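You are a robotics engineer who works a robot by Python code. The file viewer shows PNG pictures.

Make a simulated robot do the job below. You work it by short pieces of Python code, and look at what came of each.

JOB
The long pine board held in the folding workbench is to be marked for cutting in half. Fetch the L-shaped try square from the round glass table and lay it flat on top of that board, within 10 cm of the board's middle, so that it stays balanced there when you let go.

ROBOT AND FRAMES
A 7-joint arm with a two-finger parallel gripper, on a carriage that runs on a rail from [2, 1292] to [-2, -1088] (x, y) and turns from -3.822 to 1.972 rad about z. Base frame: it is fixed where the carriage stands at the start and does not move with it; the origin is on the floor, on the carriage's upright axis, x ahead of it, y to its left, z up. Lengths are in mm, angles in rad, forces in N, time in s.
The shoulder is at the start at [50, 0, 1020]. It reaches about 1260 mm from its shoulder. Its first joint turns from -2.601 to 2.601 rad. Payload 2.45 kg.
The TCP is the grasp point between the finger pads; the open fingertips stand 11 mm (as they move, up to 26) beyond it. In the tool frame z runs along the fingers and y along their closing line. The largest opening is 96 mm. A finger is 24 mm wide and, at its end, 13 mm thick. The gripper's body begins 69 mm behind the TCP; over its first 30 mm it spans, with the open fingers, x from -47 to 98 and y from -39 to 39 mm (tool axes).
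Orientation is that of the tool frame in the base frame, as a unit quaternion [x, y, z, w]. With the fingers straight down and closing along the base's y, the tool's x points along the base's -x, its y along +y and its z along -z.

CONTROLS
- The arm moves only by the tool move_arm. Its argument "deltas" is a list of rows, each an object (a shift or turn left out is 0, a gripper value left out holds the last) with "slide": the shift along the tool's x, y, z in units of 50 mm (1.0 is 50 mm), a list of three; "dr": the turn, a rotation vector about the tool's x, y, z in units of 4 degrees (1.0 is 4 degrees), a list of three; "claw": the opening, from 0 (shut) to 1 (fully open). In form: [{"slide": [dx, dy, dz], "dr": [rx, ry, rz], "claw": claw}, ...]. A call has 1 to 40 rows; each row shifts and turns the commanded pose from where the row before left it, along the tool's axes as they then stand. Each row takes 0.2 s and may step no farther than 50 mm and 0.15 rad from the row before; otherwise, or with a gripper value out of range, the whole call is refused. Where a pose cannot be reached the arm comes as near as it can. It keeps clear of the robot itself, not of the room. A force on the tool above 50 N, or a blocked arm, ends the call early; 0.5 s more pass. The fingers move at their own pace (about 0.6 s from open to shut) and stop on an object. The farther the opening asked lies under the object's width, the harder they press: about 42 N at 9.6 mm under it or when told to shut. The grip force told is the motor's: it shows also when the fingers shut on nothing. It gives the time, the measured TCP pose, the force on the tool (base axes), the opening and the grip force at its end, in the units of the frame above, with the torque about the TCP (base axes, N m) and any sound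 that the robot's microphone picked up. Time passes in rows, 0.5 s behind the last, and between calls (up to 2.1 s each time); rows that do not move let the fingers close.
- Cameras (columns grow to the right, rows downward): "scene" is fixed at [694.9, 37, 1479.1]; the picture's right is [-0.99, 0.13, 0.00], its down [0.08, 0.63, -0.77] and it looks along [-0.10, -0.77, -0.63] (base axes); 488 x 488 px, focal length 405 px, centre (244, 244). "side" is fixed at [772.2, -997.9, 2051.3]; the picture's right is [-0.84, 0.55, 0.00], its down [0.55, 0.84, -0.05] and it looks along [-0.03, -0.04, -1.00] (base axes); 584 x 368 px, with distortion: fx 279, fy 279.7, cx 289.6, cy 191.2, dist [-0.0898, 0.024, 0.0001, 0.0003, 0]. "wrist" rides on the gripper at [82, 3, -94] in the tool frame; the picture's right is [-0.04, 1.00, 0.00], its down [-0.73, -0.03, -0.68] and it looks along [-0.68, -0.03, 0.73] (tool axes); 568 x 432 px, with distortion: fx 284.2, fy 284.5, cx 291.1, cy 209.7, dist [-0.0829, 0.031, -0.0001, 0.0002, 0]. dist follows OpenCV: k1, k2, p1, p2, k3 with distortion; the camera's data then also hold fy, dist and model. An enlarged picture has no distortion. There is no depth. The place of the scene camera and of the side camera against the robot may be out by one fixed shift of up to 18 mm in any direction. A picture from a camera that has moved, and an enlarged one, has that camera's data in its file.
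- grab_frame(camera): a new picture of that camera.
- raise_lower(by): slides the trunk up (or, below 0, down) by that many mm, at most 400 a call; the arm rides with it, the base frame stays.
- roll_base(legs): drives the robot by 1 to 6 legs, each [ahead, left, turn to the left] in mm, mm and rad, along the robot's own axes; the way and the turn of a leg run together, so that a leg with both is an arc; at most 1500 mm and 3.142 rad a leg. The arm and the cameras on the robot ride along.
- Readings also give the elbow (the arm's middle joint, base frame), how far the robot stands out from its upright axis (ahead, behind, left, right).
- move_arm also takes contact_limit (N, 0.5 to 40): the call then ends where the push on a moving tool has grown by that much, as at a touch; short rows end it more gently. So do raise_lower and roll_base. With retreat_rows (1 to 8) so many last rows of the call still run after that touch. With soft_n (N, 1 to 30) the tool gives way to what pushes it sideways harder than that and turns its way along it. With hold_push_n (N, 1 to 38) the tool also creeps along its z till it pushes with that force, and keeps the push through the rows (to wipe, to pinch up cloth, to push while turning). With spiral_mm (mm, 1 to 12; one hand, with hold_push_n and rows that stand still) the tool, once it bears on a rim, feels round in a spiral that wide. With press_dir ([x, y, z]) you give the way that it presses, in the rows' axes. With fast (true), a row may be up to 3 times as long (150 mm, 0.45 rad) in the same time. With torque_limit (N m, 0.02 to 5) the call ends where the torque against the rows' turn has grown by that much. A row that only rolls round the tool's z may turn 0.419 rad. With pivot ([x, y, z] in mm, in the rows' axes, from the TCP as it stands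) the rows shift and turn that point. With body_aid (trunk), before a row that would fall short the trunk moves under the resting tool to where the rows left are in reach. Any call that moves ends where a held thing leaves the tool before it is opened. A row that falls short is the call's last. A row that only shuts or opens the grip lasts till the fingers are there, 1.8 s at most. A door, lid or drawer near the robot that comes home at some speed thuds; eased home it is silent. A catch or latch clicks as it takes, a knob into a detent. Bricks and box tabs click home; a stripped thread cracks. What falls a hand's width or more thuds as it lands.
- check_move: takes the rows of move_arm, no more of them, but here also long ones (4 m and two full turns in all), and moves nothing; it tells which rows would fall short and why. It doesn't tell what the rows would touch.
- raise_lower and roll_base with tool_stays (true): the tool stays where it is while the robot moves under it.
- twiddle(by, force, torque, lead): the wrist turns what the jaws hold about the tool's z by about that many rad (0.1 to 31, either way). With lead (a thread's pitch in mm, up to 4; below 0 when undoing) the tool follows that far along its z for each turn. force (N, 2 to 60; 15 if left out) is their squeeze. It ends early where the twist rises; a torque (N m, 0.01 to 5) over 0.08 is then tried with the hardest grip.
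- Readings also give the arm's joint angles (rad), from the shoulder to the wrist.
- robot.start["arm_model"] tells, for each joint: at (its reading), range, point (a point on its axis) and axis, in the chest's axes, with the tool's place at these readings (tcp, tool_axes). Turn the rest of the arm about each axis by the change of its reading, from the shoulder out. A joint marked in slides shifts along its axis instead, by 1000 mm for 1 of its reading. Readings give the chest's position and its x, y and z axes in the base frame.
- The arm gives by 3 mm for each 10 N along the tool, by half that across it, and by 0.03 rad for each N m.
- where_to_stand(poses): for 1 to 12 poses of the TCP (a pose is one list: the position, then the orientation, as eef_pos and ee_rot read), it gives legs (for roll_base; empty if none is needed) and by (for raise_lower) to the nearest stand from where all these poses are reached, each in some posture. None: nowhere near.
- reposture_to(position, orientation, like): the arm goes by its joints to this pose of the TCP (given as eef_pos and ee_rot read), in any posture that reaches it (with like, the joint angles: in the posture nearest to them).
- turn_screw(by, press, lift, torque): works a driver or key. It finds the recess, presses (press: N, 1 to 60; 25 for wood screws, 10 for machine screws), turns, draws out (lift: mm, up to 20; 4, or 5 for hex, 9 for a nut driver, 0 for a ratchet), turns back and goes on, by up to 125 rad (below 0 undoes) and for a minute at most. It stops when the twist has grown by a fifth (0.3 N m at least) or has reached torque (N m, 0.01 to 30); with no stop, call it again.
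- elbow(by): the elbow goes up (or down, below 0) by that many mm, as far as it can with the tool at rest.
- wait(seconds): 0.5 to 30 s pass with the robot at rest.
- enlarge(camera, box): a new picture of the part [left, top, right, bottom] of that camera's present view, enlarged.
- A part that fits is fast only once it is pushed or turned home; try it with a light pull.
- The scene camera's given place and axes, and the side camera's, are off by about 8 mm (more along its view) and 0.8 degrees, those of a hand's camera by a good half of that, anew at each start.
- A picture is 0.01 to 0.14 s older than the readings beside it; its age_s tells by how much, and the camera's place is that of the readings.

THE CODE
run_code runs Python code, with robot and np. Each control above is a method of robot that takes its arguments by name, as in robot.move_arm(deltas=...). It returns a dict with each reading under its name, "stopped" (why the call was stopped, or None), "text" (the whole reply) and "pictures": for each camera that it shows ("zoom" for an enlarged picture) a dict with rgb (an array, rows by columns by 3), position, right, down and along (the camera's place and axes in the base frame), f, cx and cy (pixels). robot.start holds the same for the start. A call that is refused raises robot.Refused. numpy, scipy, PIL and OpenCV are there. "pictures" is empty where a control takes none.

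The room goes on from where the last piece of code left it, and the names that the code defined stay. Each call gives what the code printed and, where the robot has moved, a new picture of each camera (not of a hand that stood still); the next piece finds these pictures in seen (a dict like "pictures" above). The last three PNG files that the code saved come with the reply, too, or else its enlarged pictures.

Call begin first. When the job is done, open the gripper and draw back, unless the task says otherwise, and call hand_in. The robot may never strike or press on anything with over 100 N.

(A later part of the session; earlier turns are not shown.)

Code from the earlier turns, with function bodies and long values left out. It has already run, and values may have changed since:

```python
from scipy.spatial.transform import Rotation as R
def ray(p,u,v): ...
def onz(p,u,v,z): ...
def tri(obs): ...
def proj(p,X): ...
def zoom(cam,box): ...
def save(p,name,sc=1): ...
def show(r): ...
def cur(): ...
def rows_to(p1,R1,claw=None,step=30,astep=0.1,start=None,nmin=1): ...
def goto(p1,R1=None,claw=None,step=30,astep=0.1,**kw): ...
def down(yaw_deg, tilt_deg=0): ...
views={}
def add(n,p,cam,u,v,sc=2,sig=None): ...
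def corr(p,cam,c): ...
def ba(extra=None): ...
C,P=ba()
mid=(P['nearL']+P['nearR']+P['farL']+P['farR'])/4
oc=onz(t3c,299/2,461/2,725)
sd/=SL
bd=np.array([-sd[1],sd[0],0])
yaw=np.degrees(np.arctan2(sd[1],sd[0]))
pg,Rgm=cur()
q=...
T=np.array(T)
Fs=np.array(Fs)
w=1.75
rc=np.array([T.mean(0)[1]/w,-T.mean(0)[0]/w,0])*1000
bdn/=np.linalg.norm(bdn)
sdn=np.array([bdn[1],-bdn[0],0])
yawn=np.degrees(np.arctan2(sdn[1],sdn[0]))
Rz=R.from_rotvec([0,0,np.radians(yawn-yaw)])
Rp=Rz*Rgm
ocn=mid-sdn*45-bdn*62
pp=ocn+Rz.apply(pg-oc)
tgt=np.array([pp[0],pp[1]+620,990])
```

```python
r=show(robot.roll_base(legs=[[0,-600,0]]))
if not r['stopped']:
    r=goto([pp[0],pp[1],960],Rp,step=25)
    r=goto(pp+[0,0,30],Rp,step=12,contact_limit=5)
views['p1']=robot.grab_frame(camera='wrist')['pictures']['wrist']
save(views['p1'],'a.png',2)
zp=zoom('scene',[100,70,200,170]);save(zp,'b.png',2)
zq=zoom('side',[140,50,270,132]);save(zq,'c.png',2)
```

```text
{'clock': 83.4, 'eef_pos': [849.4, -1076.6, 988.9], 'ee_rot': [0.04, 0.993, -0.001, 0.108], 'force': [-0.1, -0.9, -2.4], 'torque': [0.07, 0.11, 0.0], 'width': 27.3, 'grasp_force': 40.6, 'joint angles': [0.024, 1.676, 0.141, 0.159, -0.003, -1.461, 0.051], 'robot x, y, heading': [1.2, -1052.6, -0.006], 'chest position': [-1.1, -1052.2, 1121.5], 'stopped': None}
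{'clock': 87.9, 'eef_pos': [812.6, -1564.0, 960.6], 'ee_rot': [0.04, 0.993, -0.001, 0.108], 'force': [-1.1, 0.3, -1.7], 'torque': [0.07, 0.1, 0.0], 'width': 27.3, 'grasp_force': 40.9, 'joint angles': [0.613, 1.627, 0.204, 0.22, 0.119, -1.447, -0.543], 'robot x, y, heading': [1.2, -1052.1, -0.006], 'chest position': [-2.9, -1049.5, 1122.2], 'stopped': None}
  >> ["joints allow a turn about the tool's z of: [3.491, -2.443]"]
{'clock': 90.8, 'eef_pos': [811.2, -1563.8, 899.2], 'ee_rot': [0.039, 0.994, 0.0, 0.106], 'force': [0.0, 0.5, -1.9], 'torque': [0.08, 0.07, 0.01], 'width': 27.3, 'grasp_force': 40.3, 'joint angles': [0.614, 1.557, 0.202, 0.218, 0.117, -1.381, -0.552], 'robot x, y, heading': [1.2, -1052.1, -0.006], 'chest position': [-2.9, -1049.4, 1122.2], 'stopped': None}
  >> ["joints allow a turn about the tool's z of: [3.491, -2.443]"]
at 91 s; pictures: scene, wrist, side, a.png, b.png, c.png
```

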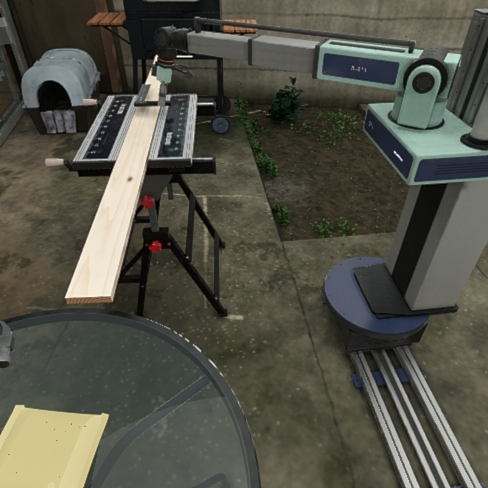

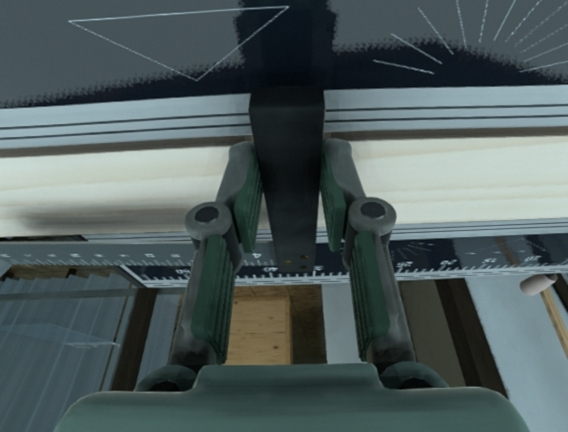

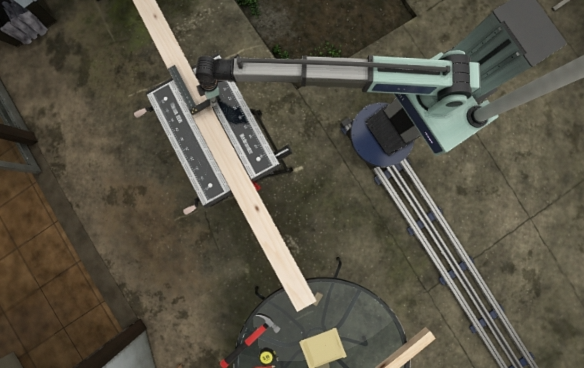

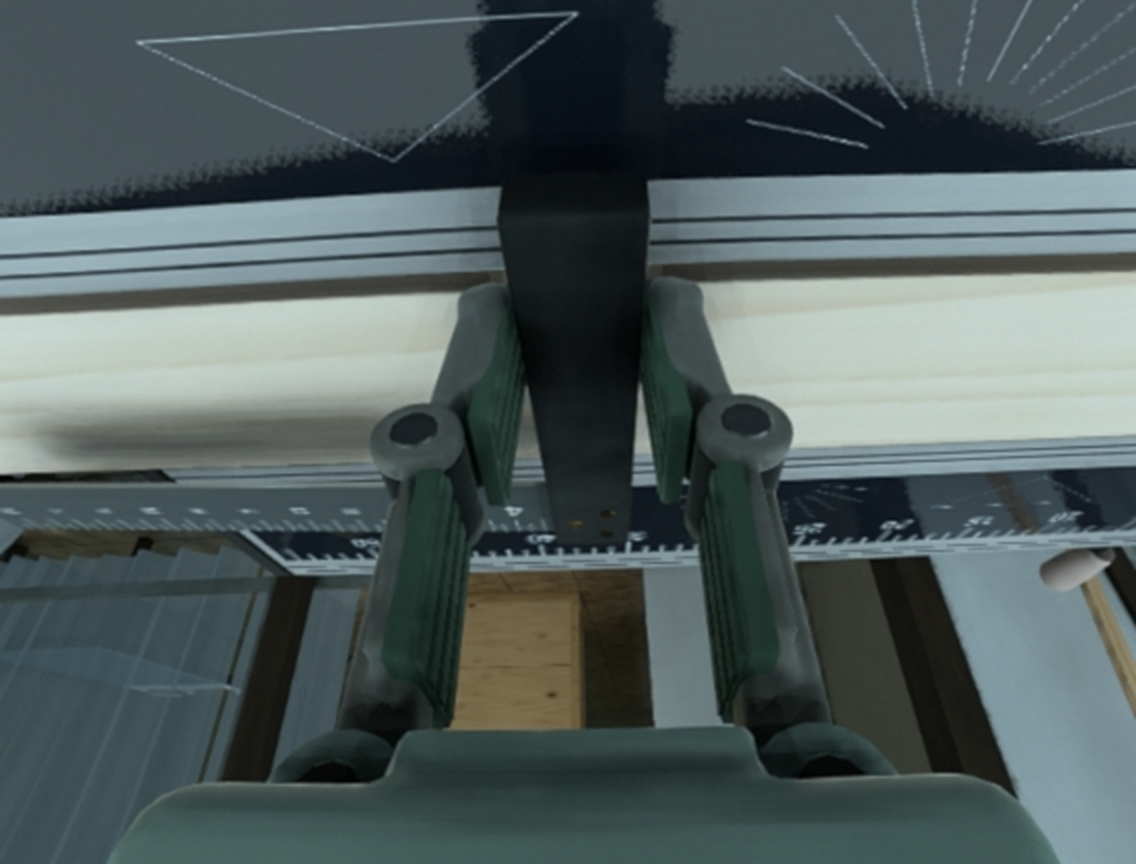

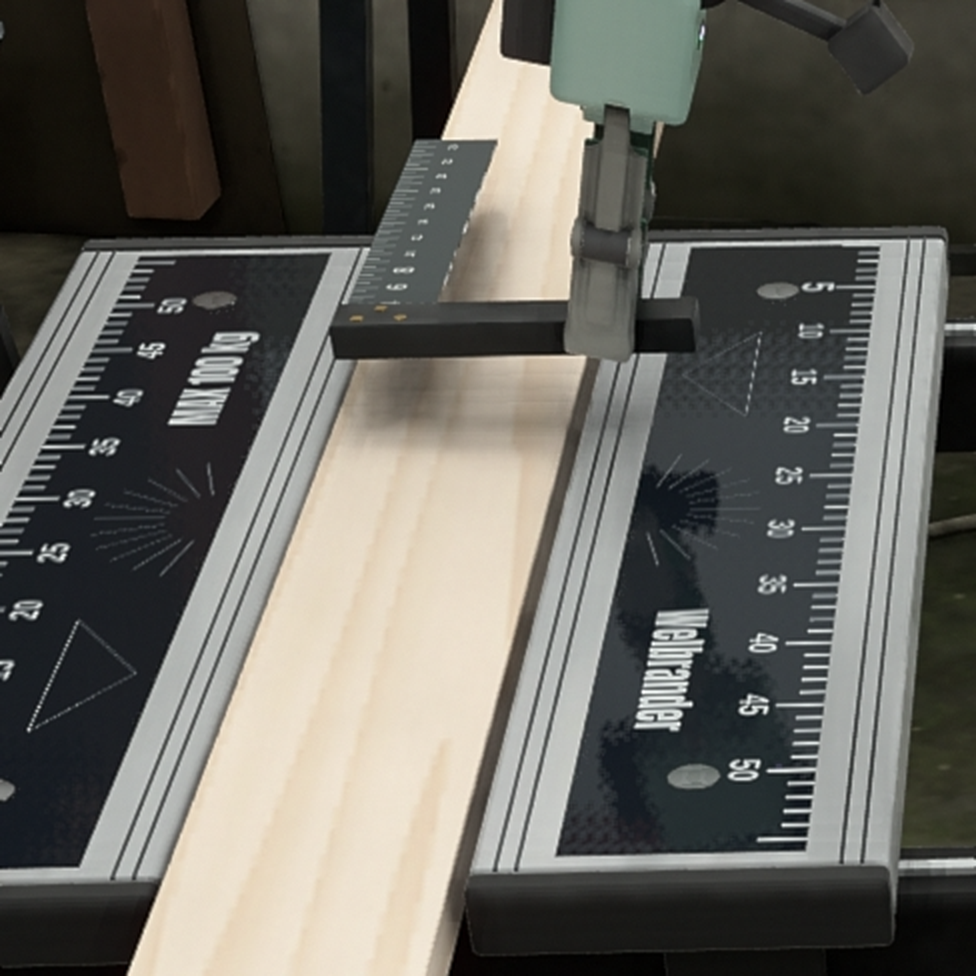

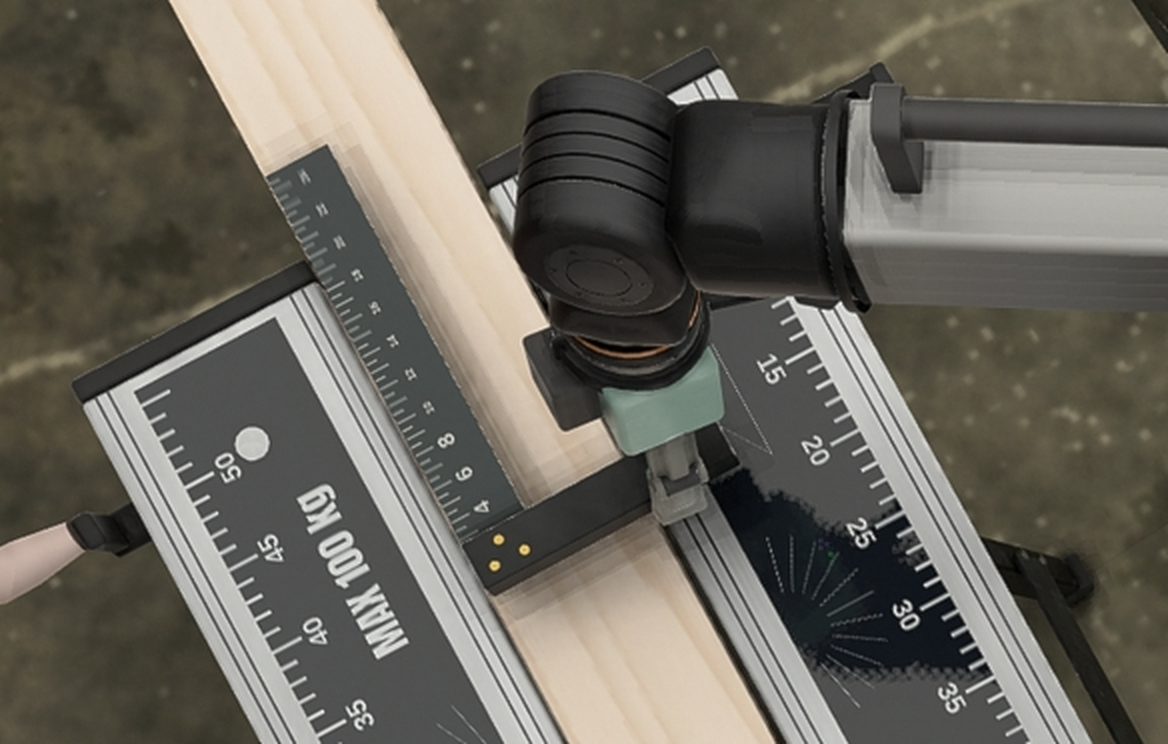

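```python
a=corr(zp,'scene',C);b=corr(zq,'side',C)
def rel(X): return np.array([(X-mid)@sdn,(X-mid)@bdn,X[2]-mid[2]]).round(1)
for n,u,v in [('riv1',(357,318),(494,566)),('riv2',(380,309),(499,539)),('riv3',(401,317),(524,549)),('tip_out',(415,140),(267,176)),('tip_in',(497,140),(328,144))]:
    X,e=tri([(a,u[0]/2,u[1]/2),(b,v[0]/2,v[1]/2)]);print(n,X,rel(X),e)
r=goto(pp+[0,0,8],Rp,step=6,contact_limit=3)
if not r['stopped']:
    r=goto(pp+[0,0,-5],Rp,step=1,contact_limit=3)
r=show(robot.wait(seconds=1.5))
views['p2']=robot.grab_frame(camera='wrist')['pictures']['wrist']
save(views['p2'],'a.png',2)
zp=zoom('scene',[110,65,191,146]);save(zp,'b.png',2)
```

```text
riv1 [  910.154 -1566.498   884.827] [-31.4 -55.7  42.4] [0.3, 0.3]
riv2 [  901.344 -1577.175   883.986] [-23.5 -44.3  41.5] [0.3, 0.3]
riv3 [  892.912 -1565.582   884.744] [-14.1 -55.2  42.3] [0.3, 0.3]
tip_out [  901.141 -1808.296   872.562] [-41.8 186.   30.1] [0.5, 0.5]
tip_in [  865.62  -1805.827   871.885] [ -6.2 186.4  29.4] [0.1, 0.1]
{'clock': 92.1, 'eef_pos': [810.5, -1564.3, 877.7], 'ee_rot': [0.039, 0.994, 0.0, 0.106], 'force': [0.5, -0.3, -2.2], 'torque': [0.08, 0.07, 0.01], 'width': 27.3, 'grasp_force': 40.9, 'joint angles': [0.614, 1.534, 0.204, 0.218, 0.119, -1.358, -0.555], 'robot x, y, heading': [1.2, -1052.1, -0.006], 'chest position': [-2.8, -1049.5, 1122.2], 'stopped': None}
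  >> ["joints allow a turn about the tool's z of: [3.491, -2.443]"]
{'clock': 94.8, 'eef_pos': [811.9, -1565.5, 869.8], 'ee_rot': [0.044, 0.993, 0.0, 0.108], 'force': [0.4, -0.5, -0.6], 'torque': [0.03, 0.03, 0.01], 'width': 27.3, 'grasp_force': 41.3, 'joint angles': [0.614, 1.525, 0.204, 0.218, 0.119, -1.346, -0.546], 'robot x, y, heading': [1.2, -1052.1, -0.006], 'chest position': [-3.1, -1049.3, 1122.2], 'stopped': "stopped in row 11: the force on the tool changed by as much as was asked; the commanded pose now lies on the row's line, as far along as the tool got"}
  >> ["joints allow a turn about the tool's z of: [3.491, -2.443]", "stopped in row 11: the force on the tool changed by as much as was asked; the commanded pose now lies on the row's line, as far along as the tool got"]
{'clock': 96.3, 'eef_pos': [811.9, -1565.5, 869.8], 'ee_rot': [0.044, 0.993, 0.0, 0.108], 'force': [-0.1, 0.3, -0.1], 'torque': [0.01, -0.04, 0.01], 'width': 26.5, 'grasp_force': 40.4, 'joint angles': [0.614, 1.525, 0.204, 0.218, 0.119, -1.346, -0.546], 'robot x, y, heading': [1.2, -1052.1, -0.006], 'chest position': [-3.1, -1049.3, 1122.2], 'stopped': None}
  >> ['mean force: [0.1, 0.0, 0.11]']
at 96 s; pictures: scene, wrist, side, a.png, b.png
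```

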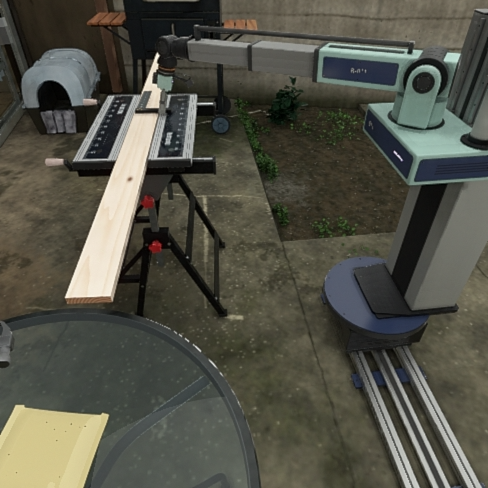

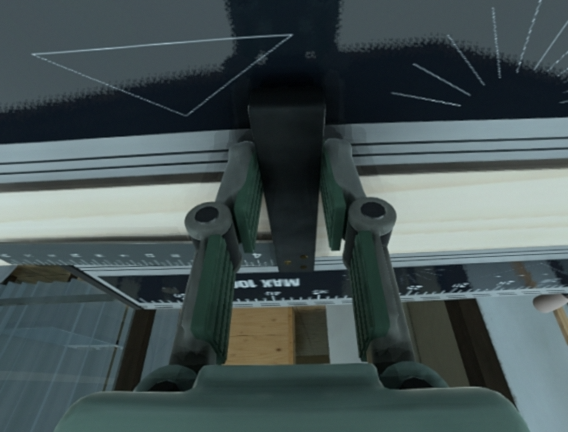

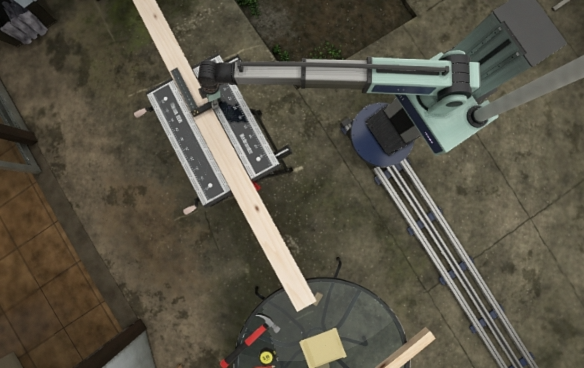

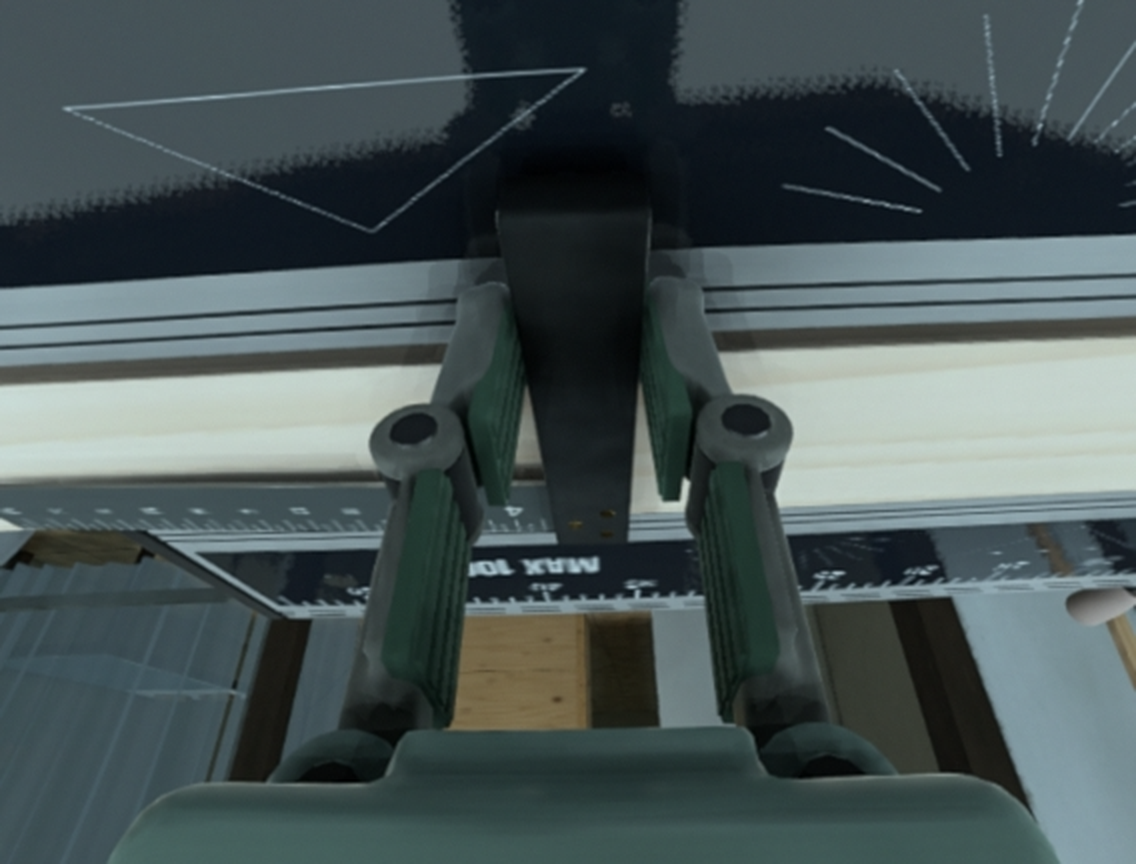

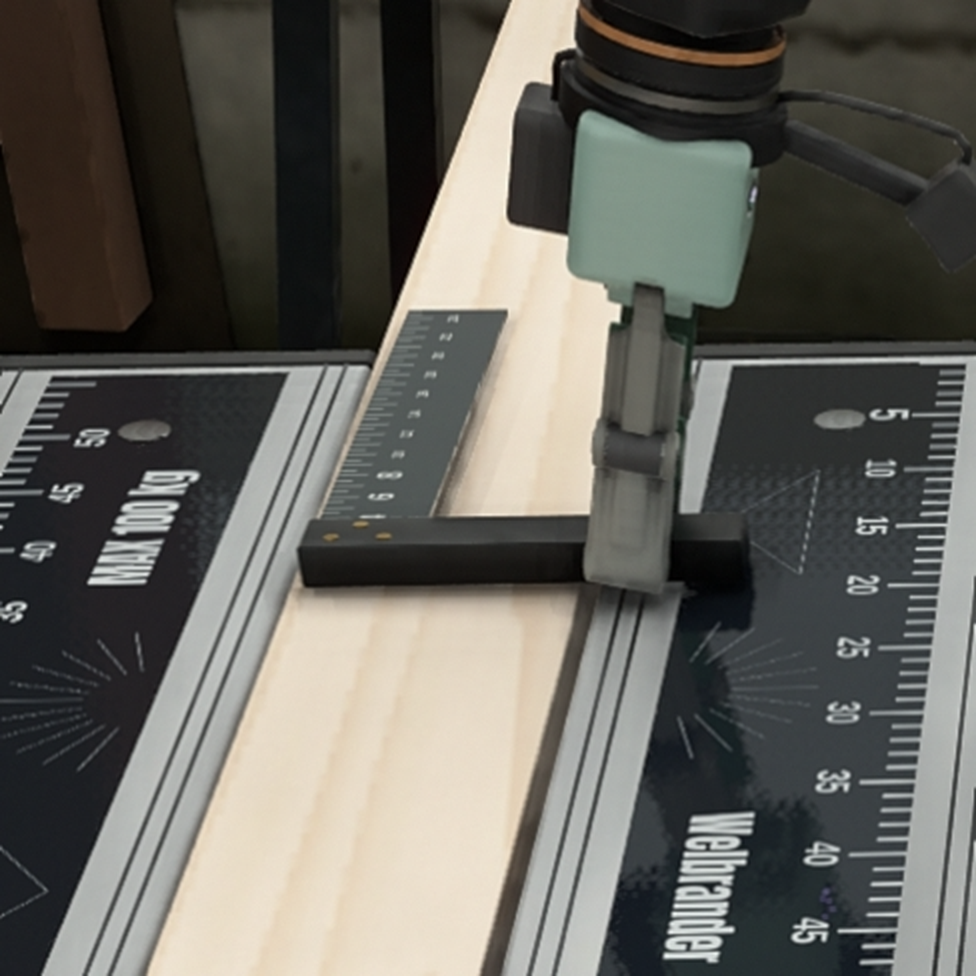

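```python
r=show(robot.move_arm(deltas=[{'claw':0.24},{'claw':0.30},{'claw':0.36},{'claw':0.44},{'claw':0.52},{'claw':0.6},{},{},{}]))
p0,R0=cur()
r=goto(p0+[0,0,40],R0,step=8)
r=goto(p0+[-20,0,140],R0,step=20,claw=1.0)
views['e1']=robot.grab_frame(camera='wrist')['pictures']['wrist']
save(views['e1'],'a.png',2)
zp=zoom('scene',[110,65,191,146]);save(zp,'b.png',2)
```

```text
{'clock': 98.8, 'eef_pos': [811.7, -1565.4, 869.9], 'ee_rot': [0.044, 0.993, -0.001, 0.106], 'force': [0.3, -0.5, 0.0], 'torque': [0.01, 0.01, -0.01], 'width': 57.3, 'grasp_force': 0.1, 'joint angles': [0.614, 1.525, 0.204, 0.22, 0.117, -1.347, -0.546], 'robot x, y, heading': [1.2, -1052.1, -0.006], 'chest position': [-3.0, -1049.4, 1122.2], 'stopped': None}
  >> ['mean force: [0.09, 0.06, 0.04]', "joints allow a turn about the tool's z of: [3.491, -2.443]"]
{'clock': 100.4, 'eef_pos': [812.8, -1565.1, 910.1], 'ee_rot': [0.044, 0.993, -0.001, 0.106], 'force': [-0.1, 0.1, 0.1], 'torque': [-0.02, 0.06, -0.01], 'width': 57.3, 'grasp_force': 0.0, 'joint angles': [0.614, 1.571, 0.204, 0.218, 0.115, -1.393, -0.541], 'robot x, y, heading': [1.2, -1052.1, -0.006], 'chest position': [-3.0, -1049.4, 1122.2], 'stopped': None}
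  >> ["joints allow a turn about the tool's z of: [3.491, -2.443]"]
{'clock': 102.0, 'eef_pos': [792.0, -1565.7, 1009.9], 'ee_rot': [0.045, 0.993, -0.001, 0.105], 'force': [-0.6, -0.2, -0.3], 'torque': [0.01, 0.0, -0.02], 'width': 95.7, 'grasp_force': 0.1, 'joint angles': [0.627, 1.686, 0.199, 0.213, 0.117, -1.508, -0.541], 'robot x, y, heading': [-0.7, -1047.0, -0.01], 'chest position': [-3.0, -1049.3, 1122.2], 'stopped': None}
  >> ["joints allow a turn about the tool's z of: [3.491, -2.443]"]
at 102 s; pictures: scene, wrist, side, a.png, b.png
```

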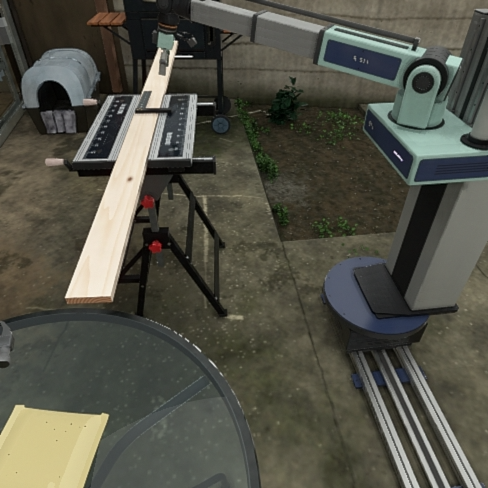

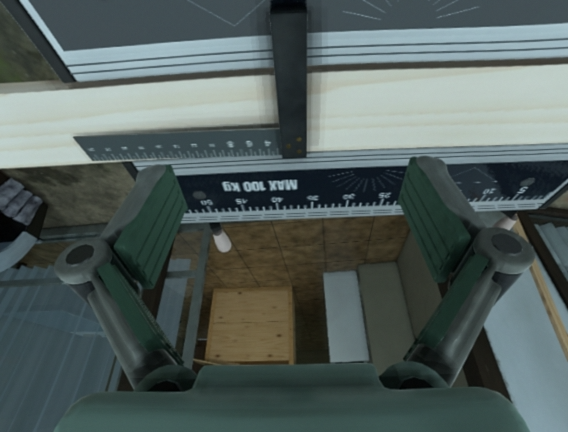

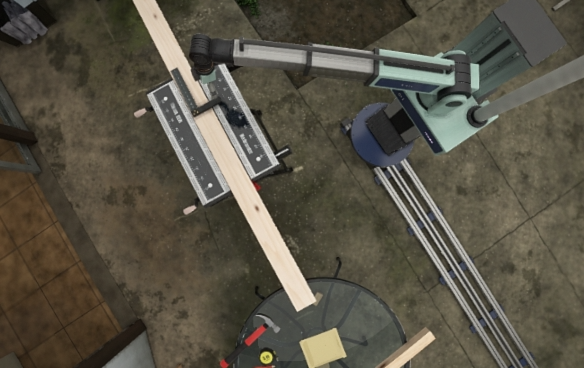

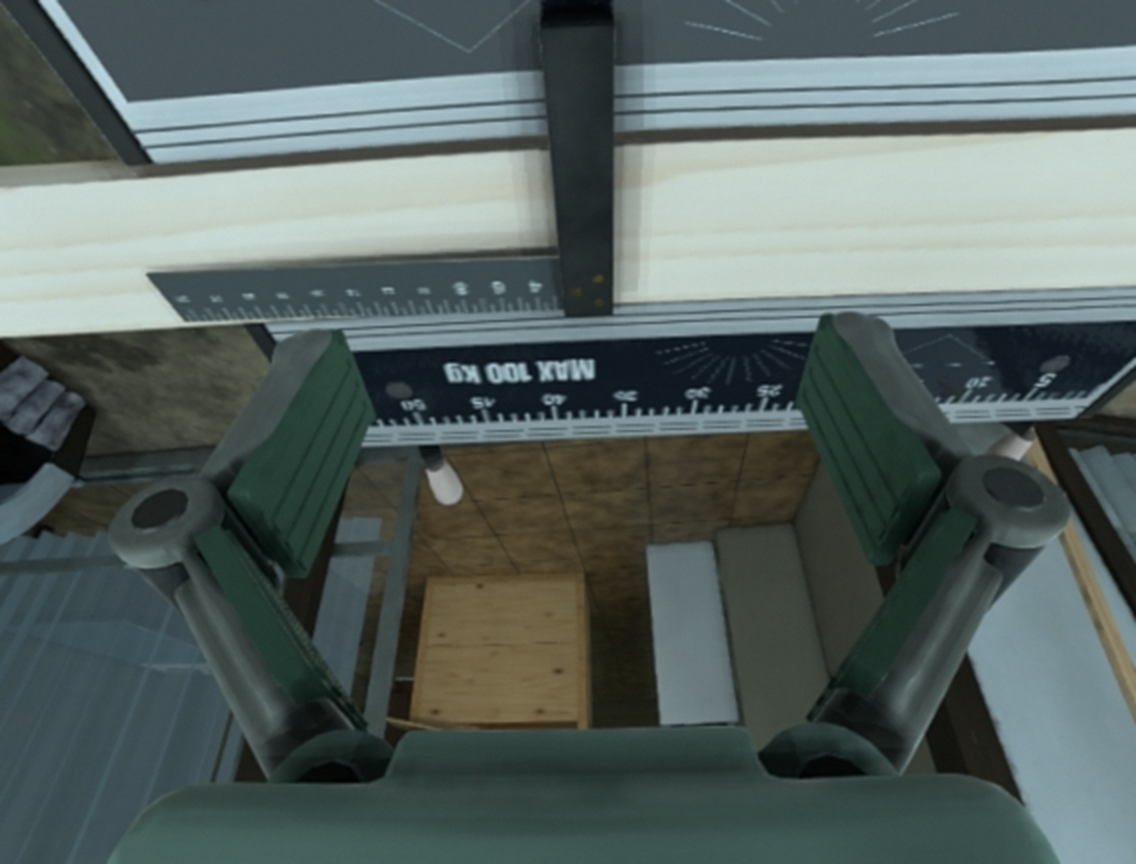

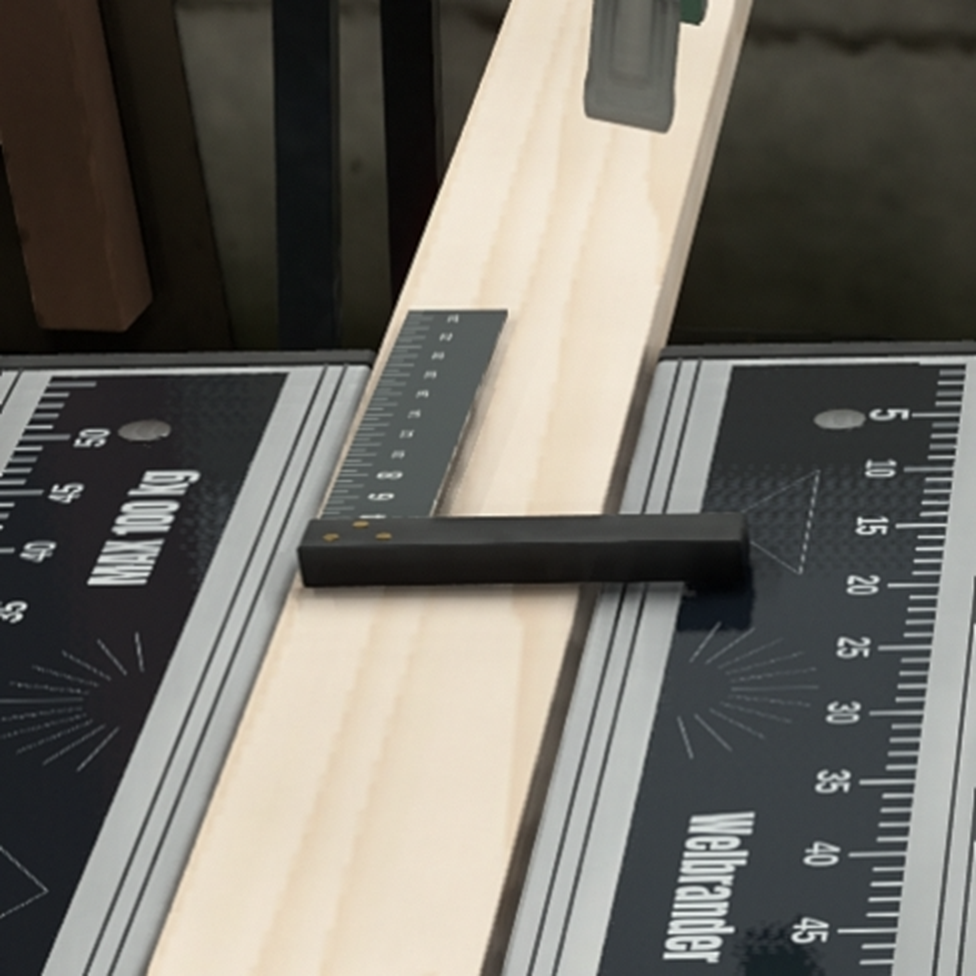

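```python
r=goto([560,-1480,1080],down(180),step=30)
r=show(robot.wait(seconds=5))
zp=zoom('scene',[110,65,191,146]);save(zp,'a.png',2)
zq=zoom('side',[140,50,270,132]);save(zq,'b.png',2)
zt=zoom('side',[215,260,445,368]);save(zt,'c.png',1.5)
```

```text
{'clock': 104.2, 'eef_pos': [557.8, -1480.2, 1079.1], 'ee_rot': [0.0, 1.0, -0.003, 0.002], 'force': [-0.4, 0.4, -0.5], 'torque': [-0.02, -0.01, -0.04], 'width': 95.7, 'grasp_force': 0.0, 'joint angles': [0.693, 1.826, 0.108, 0.12, -0.002, -1.819, -0.7], 'robot x, y, heading': [-0.7, -1047.0, -0.01], 'chest position': [-3.1, -1049.3, 1122.2], 'stopped': None}
  >> ["joints allow a turn about the tool's z of: [3.665, -2.269]"]
{'clock': 109.2, 'eef_pos': [558.3, -1480.3, 1079.0], 'ee_rot': [0.0, 1.0, -0.003, 0.001], 'force': [-1.4, -0.2, -0.4], 'torque': [0.01, -0.01, -0.04], 'width': 95.7, 'grasp_force': 0.1, 'joint angles': [0.693, 1.826, 0.108, 0.122, -0.002, -1.82, -0.7], 'robot x, y, heading': [-0.7, -1047.1, -0.01], 'chest position': [-3.0, -1049.4, 1122.2], 'stopped': None}
  >> ['mean force: [-0.06, 0.1, -0.06]']
at 109 s; pictures: scene, wrist, side, a.png, b.png, c.png
```

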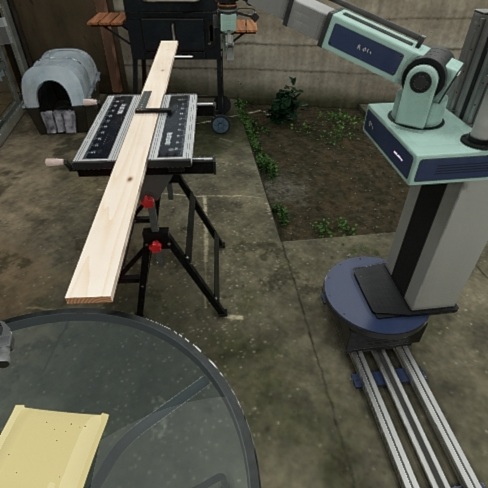

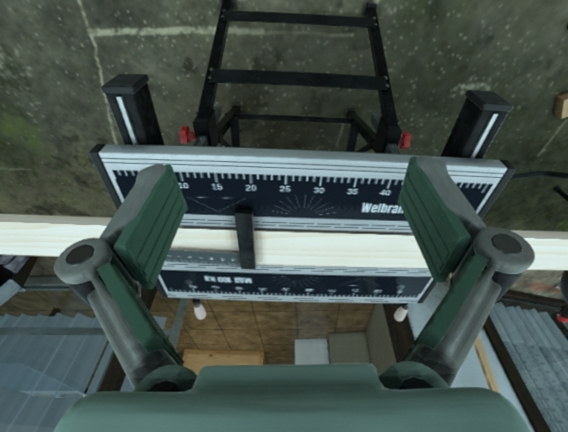

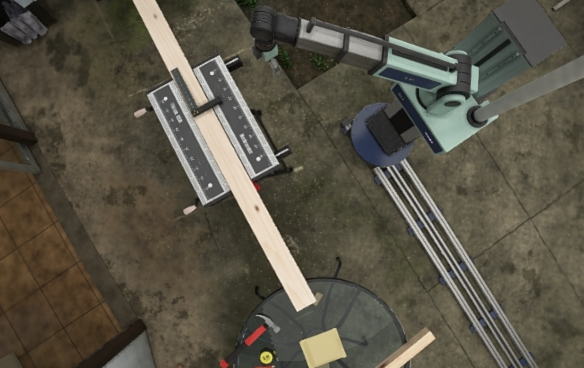

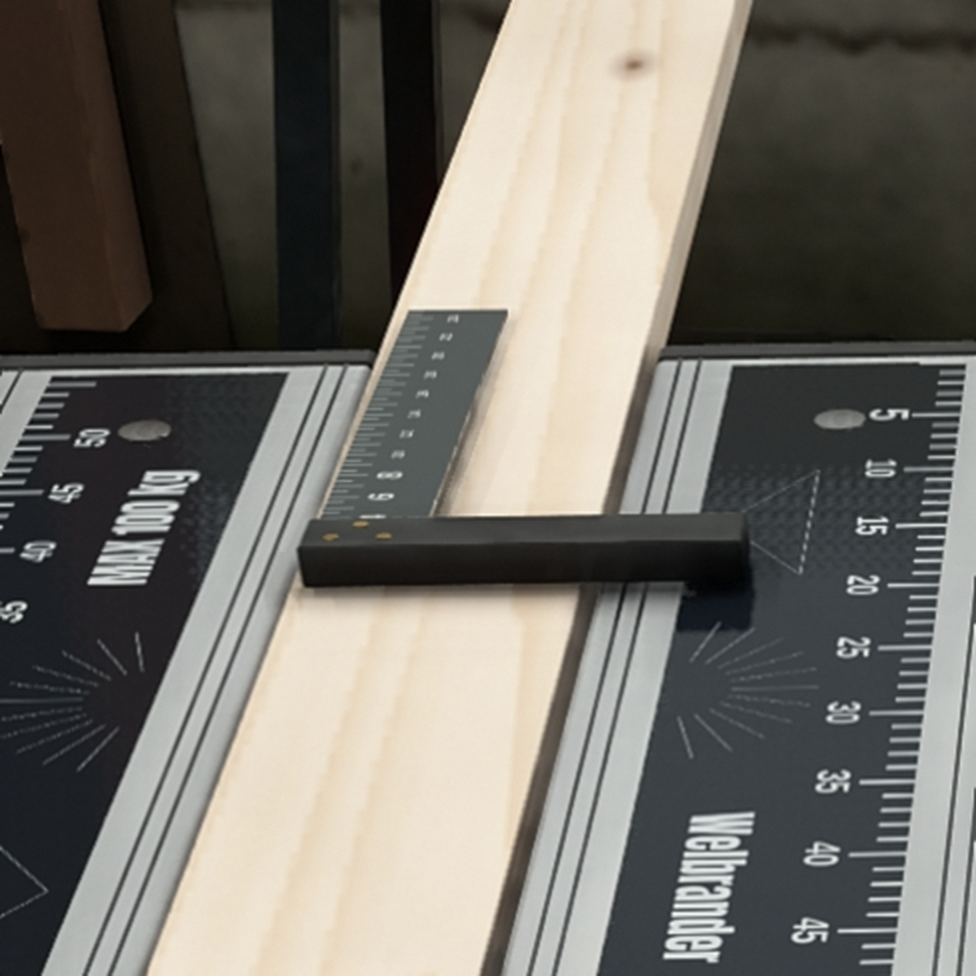

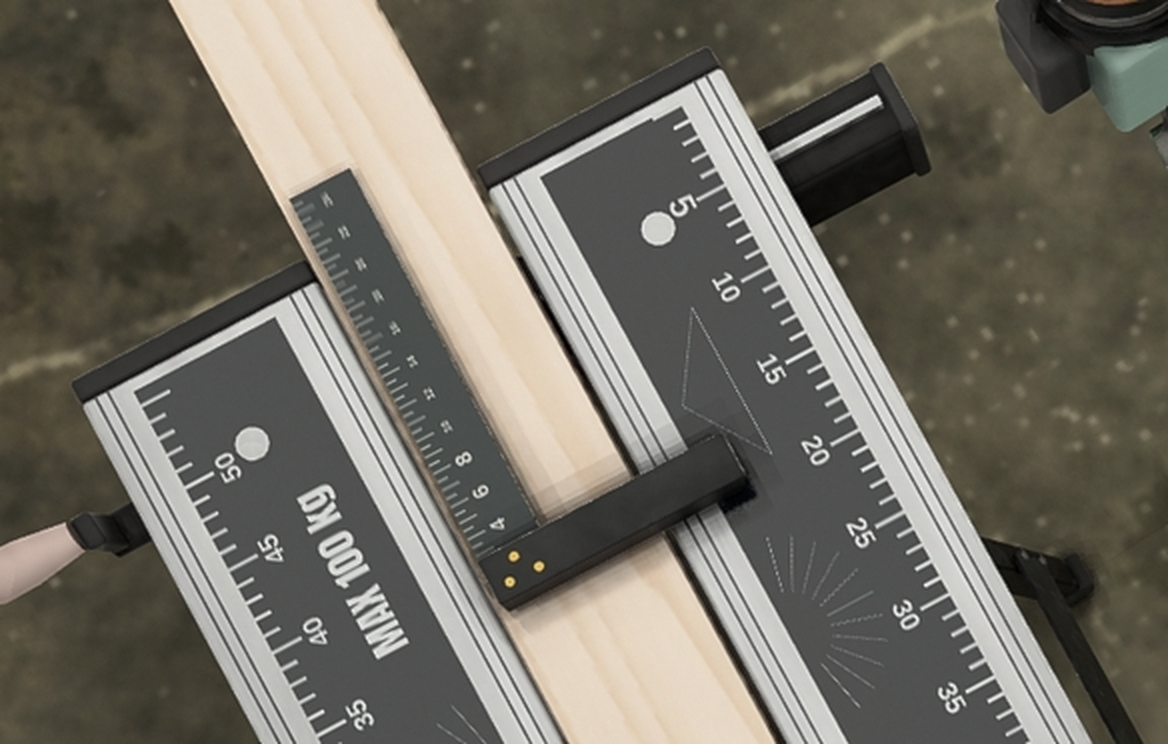

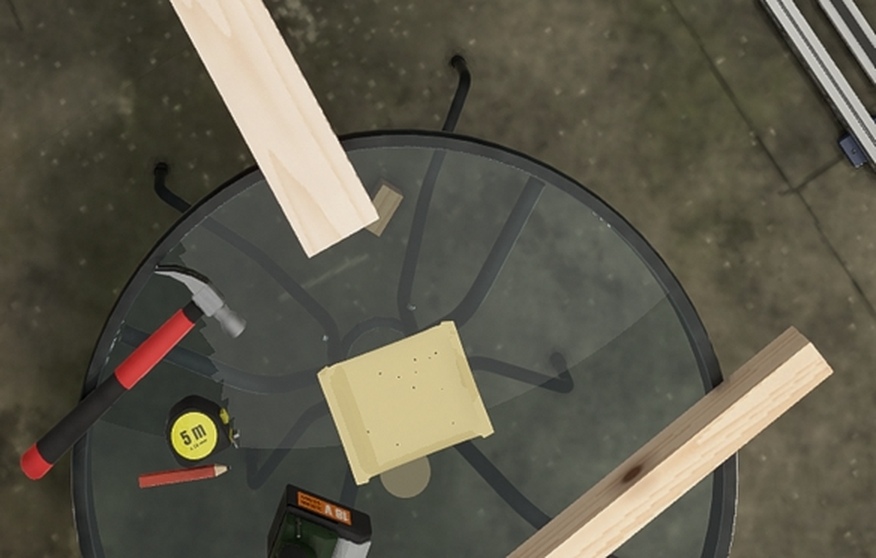

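```python
a=corr(zp,'scene',C);b=corr(zq,'side',C)
Q={}
for n,u,v in [('riv1',(331,538),(510,582)),('riv2',(360,524),(514,556)),('riv3',(383,536),(539,566)),('tip_out',(408,310),(289,199)),('tip_in',(507,310),(351,168))]:
    X,e=tri([(a,u[0]/2,u[1]/2),(b,v[0]/2,v[1]/2)]);Q[n]=rel(X);print(n,rel(X),e)
c0=Q['riv1'][:2]-[10.3,7.3]
for n,d in dict(corner=(0,0),com=(60,42),box_centre=(71,125)).items(): print(n,c0+d,np.linalg.norm(c0+d).round(0))
```

```text
riv1 [-32.7 -53.5  13.5] [0.1, 0.1]
riv2 [-24.7 -42.6  13.7] [0.1, 0.1]
riv3 [-15.8 -53.5  13.9] [0.1, 0.1]
tip_out [-41.4 188.7   1.6] [0.0, 0.0]
tip_in [ -5.3 188.    1.3] [0.2, 0.2]
corner [-43.  -60.8] 74.0
com [ 17.  -18.8] 25.0
box_centre [28.  64.2] 70.0
at 109 s; pictures: none, as the robot has not moved
```

Request:
hand_in()

```text
Handed in.
```

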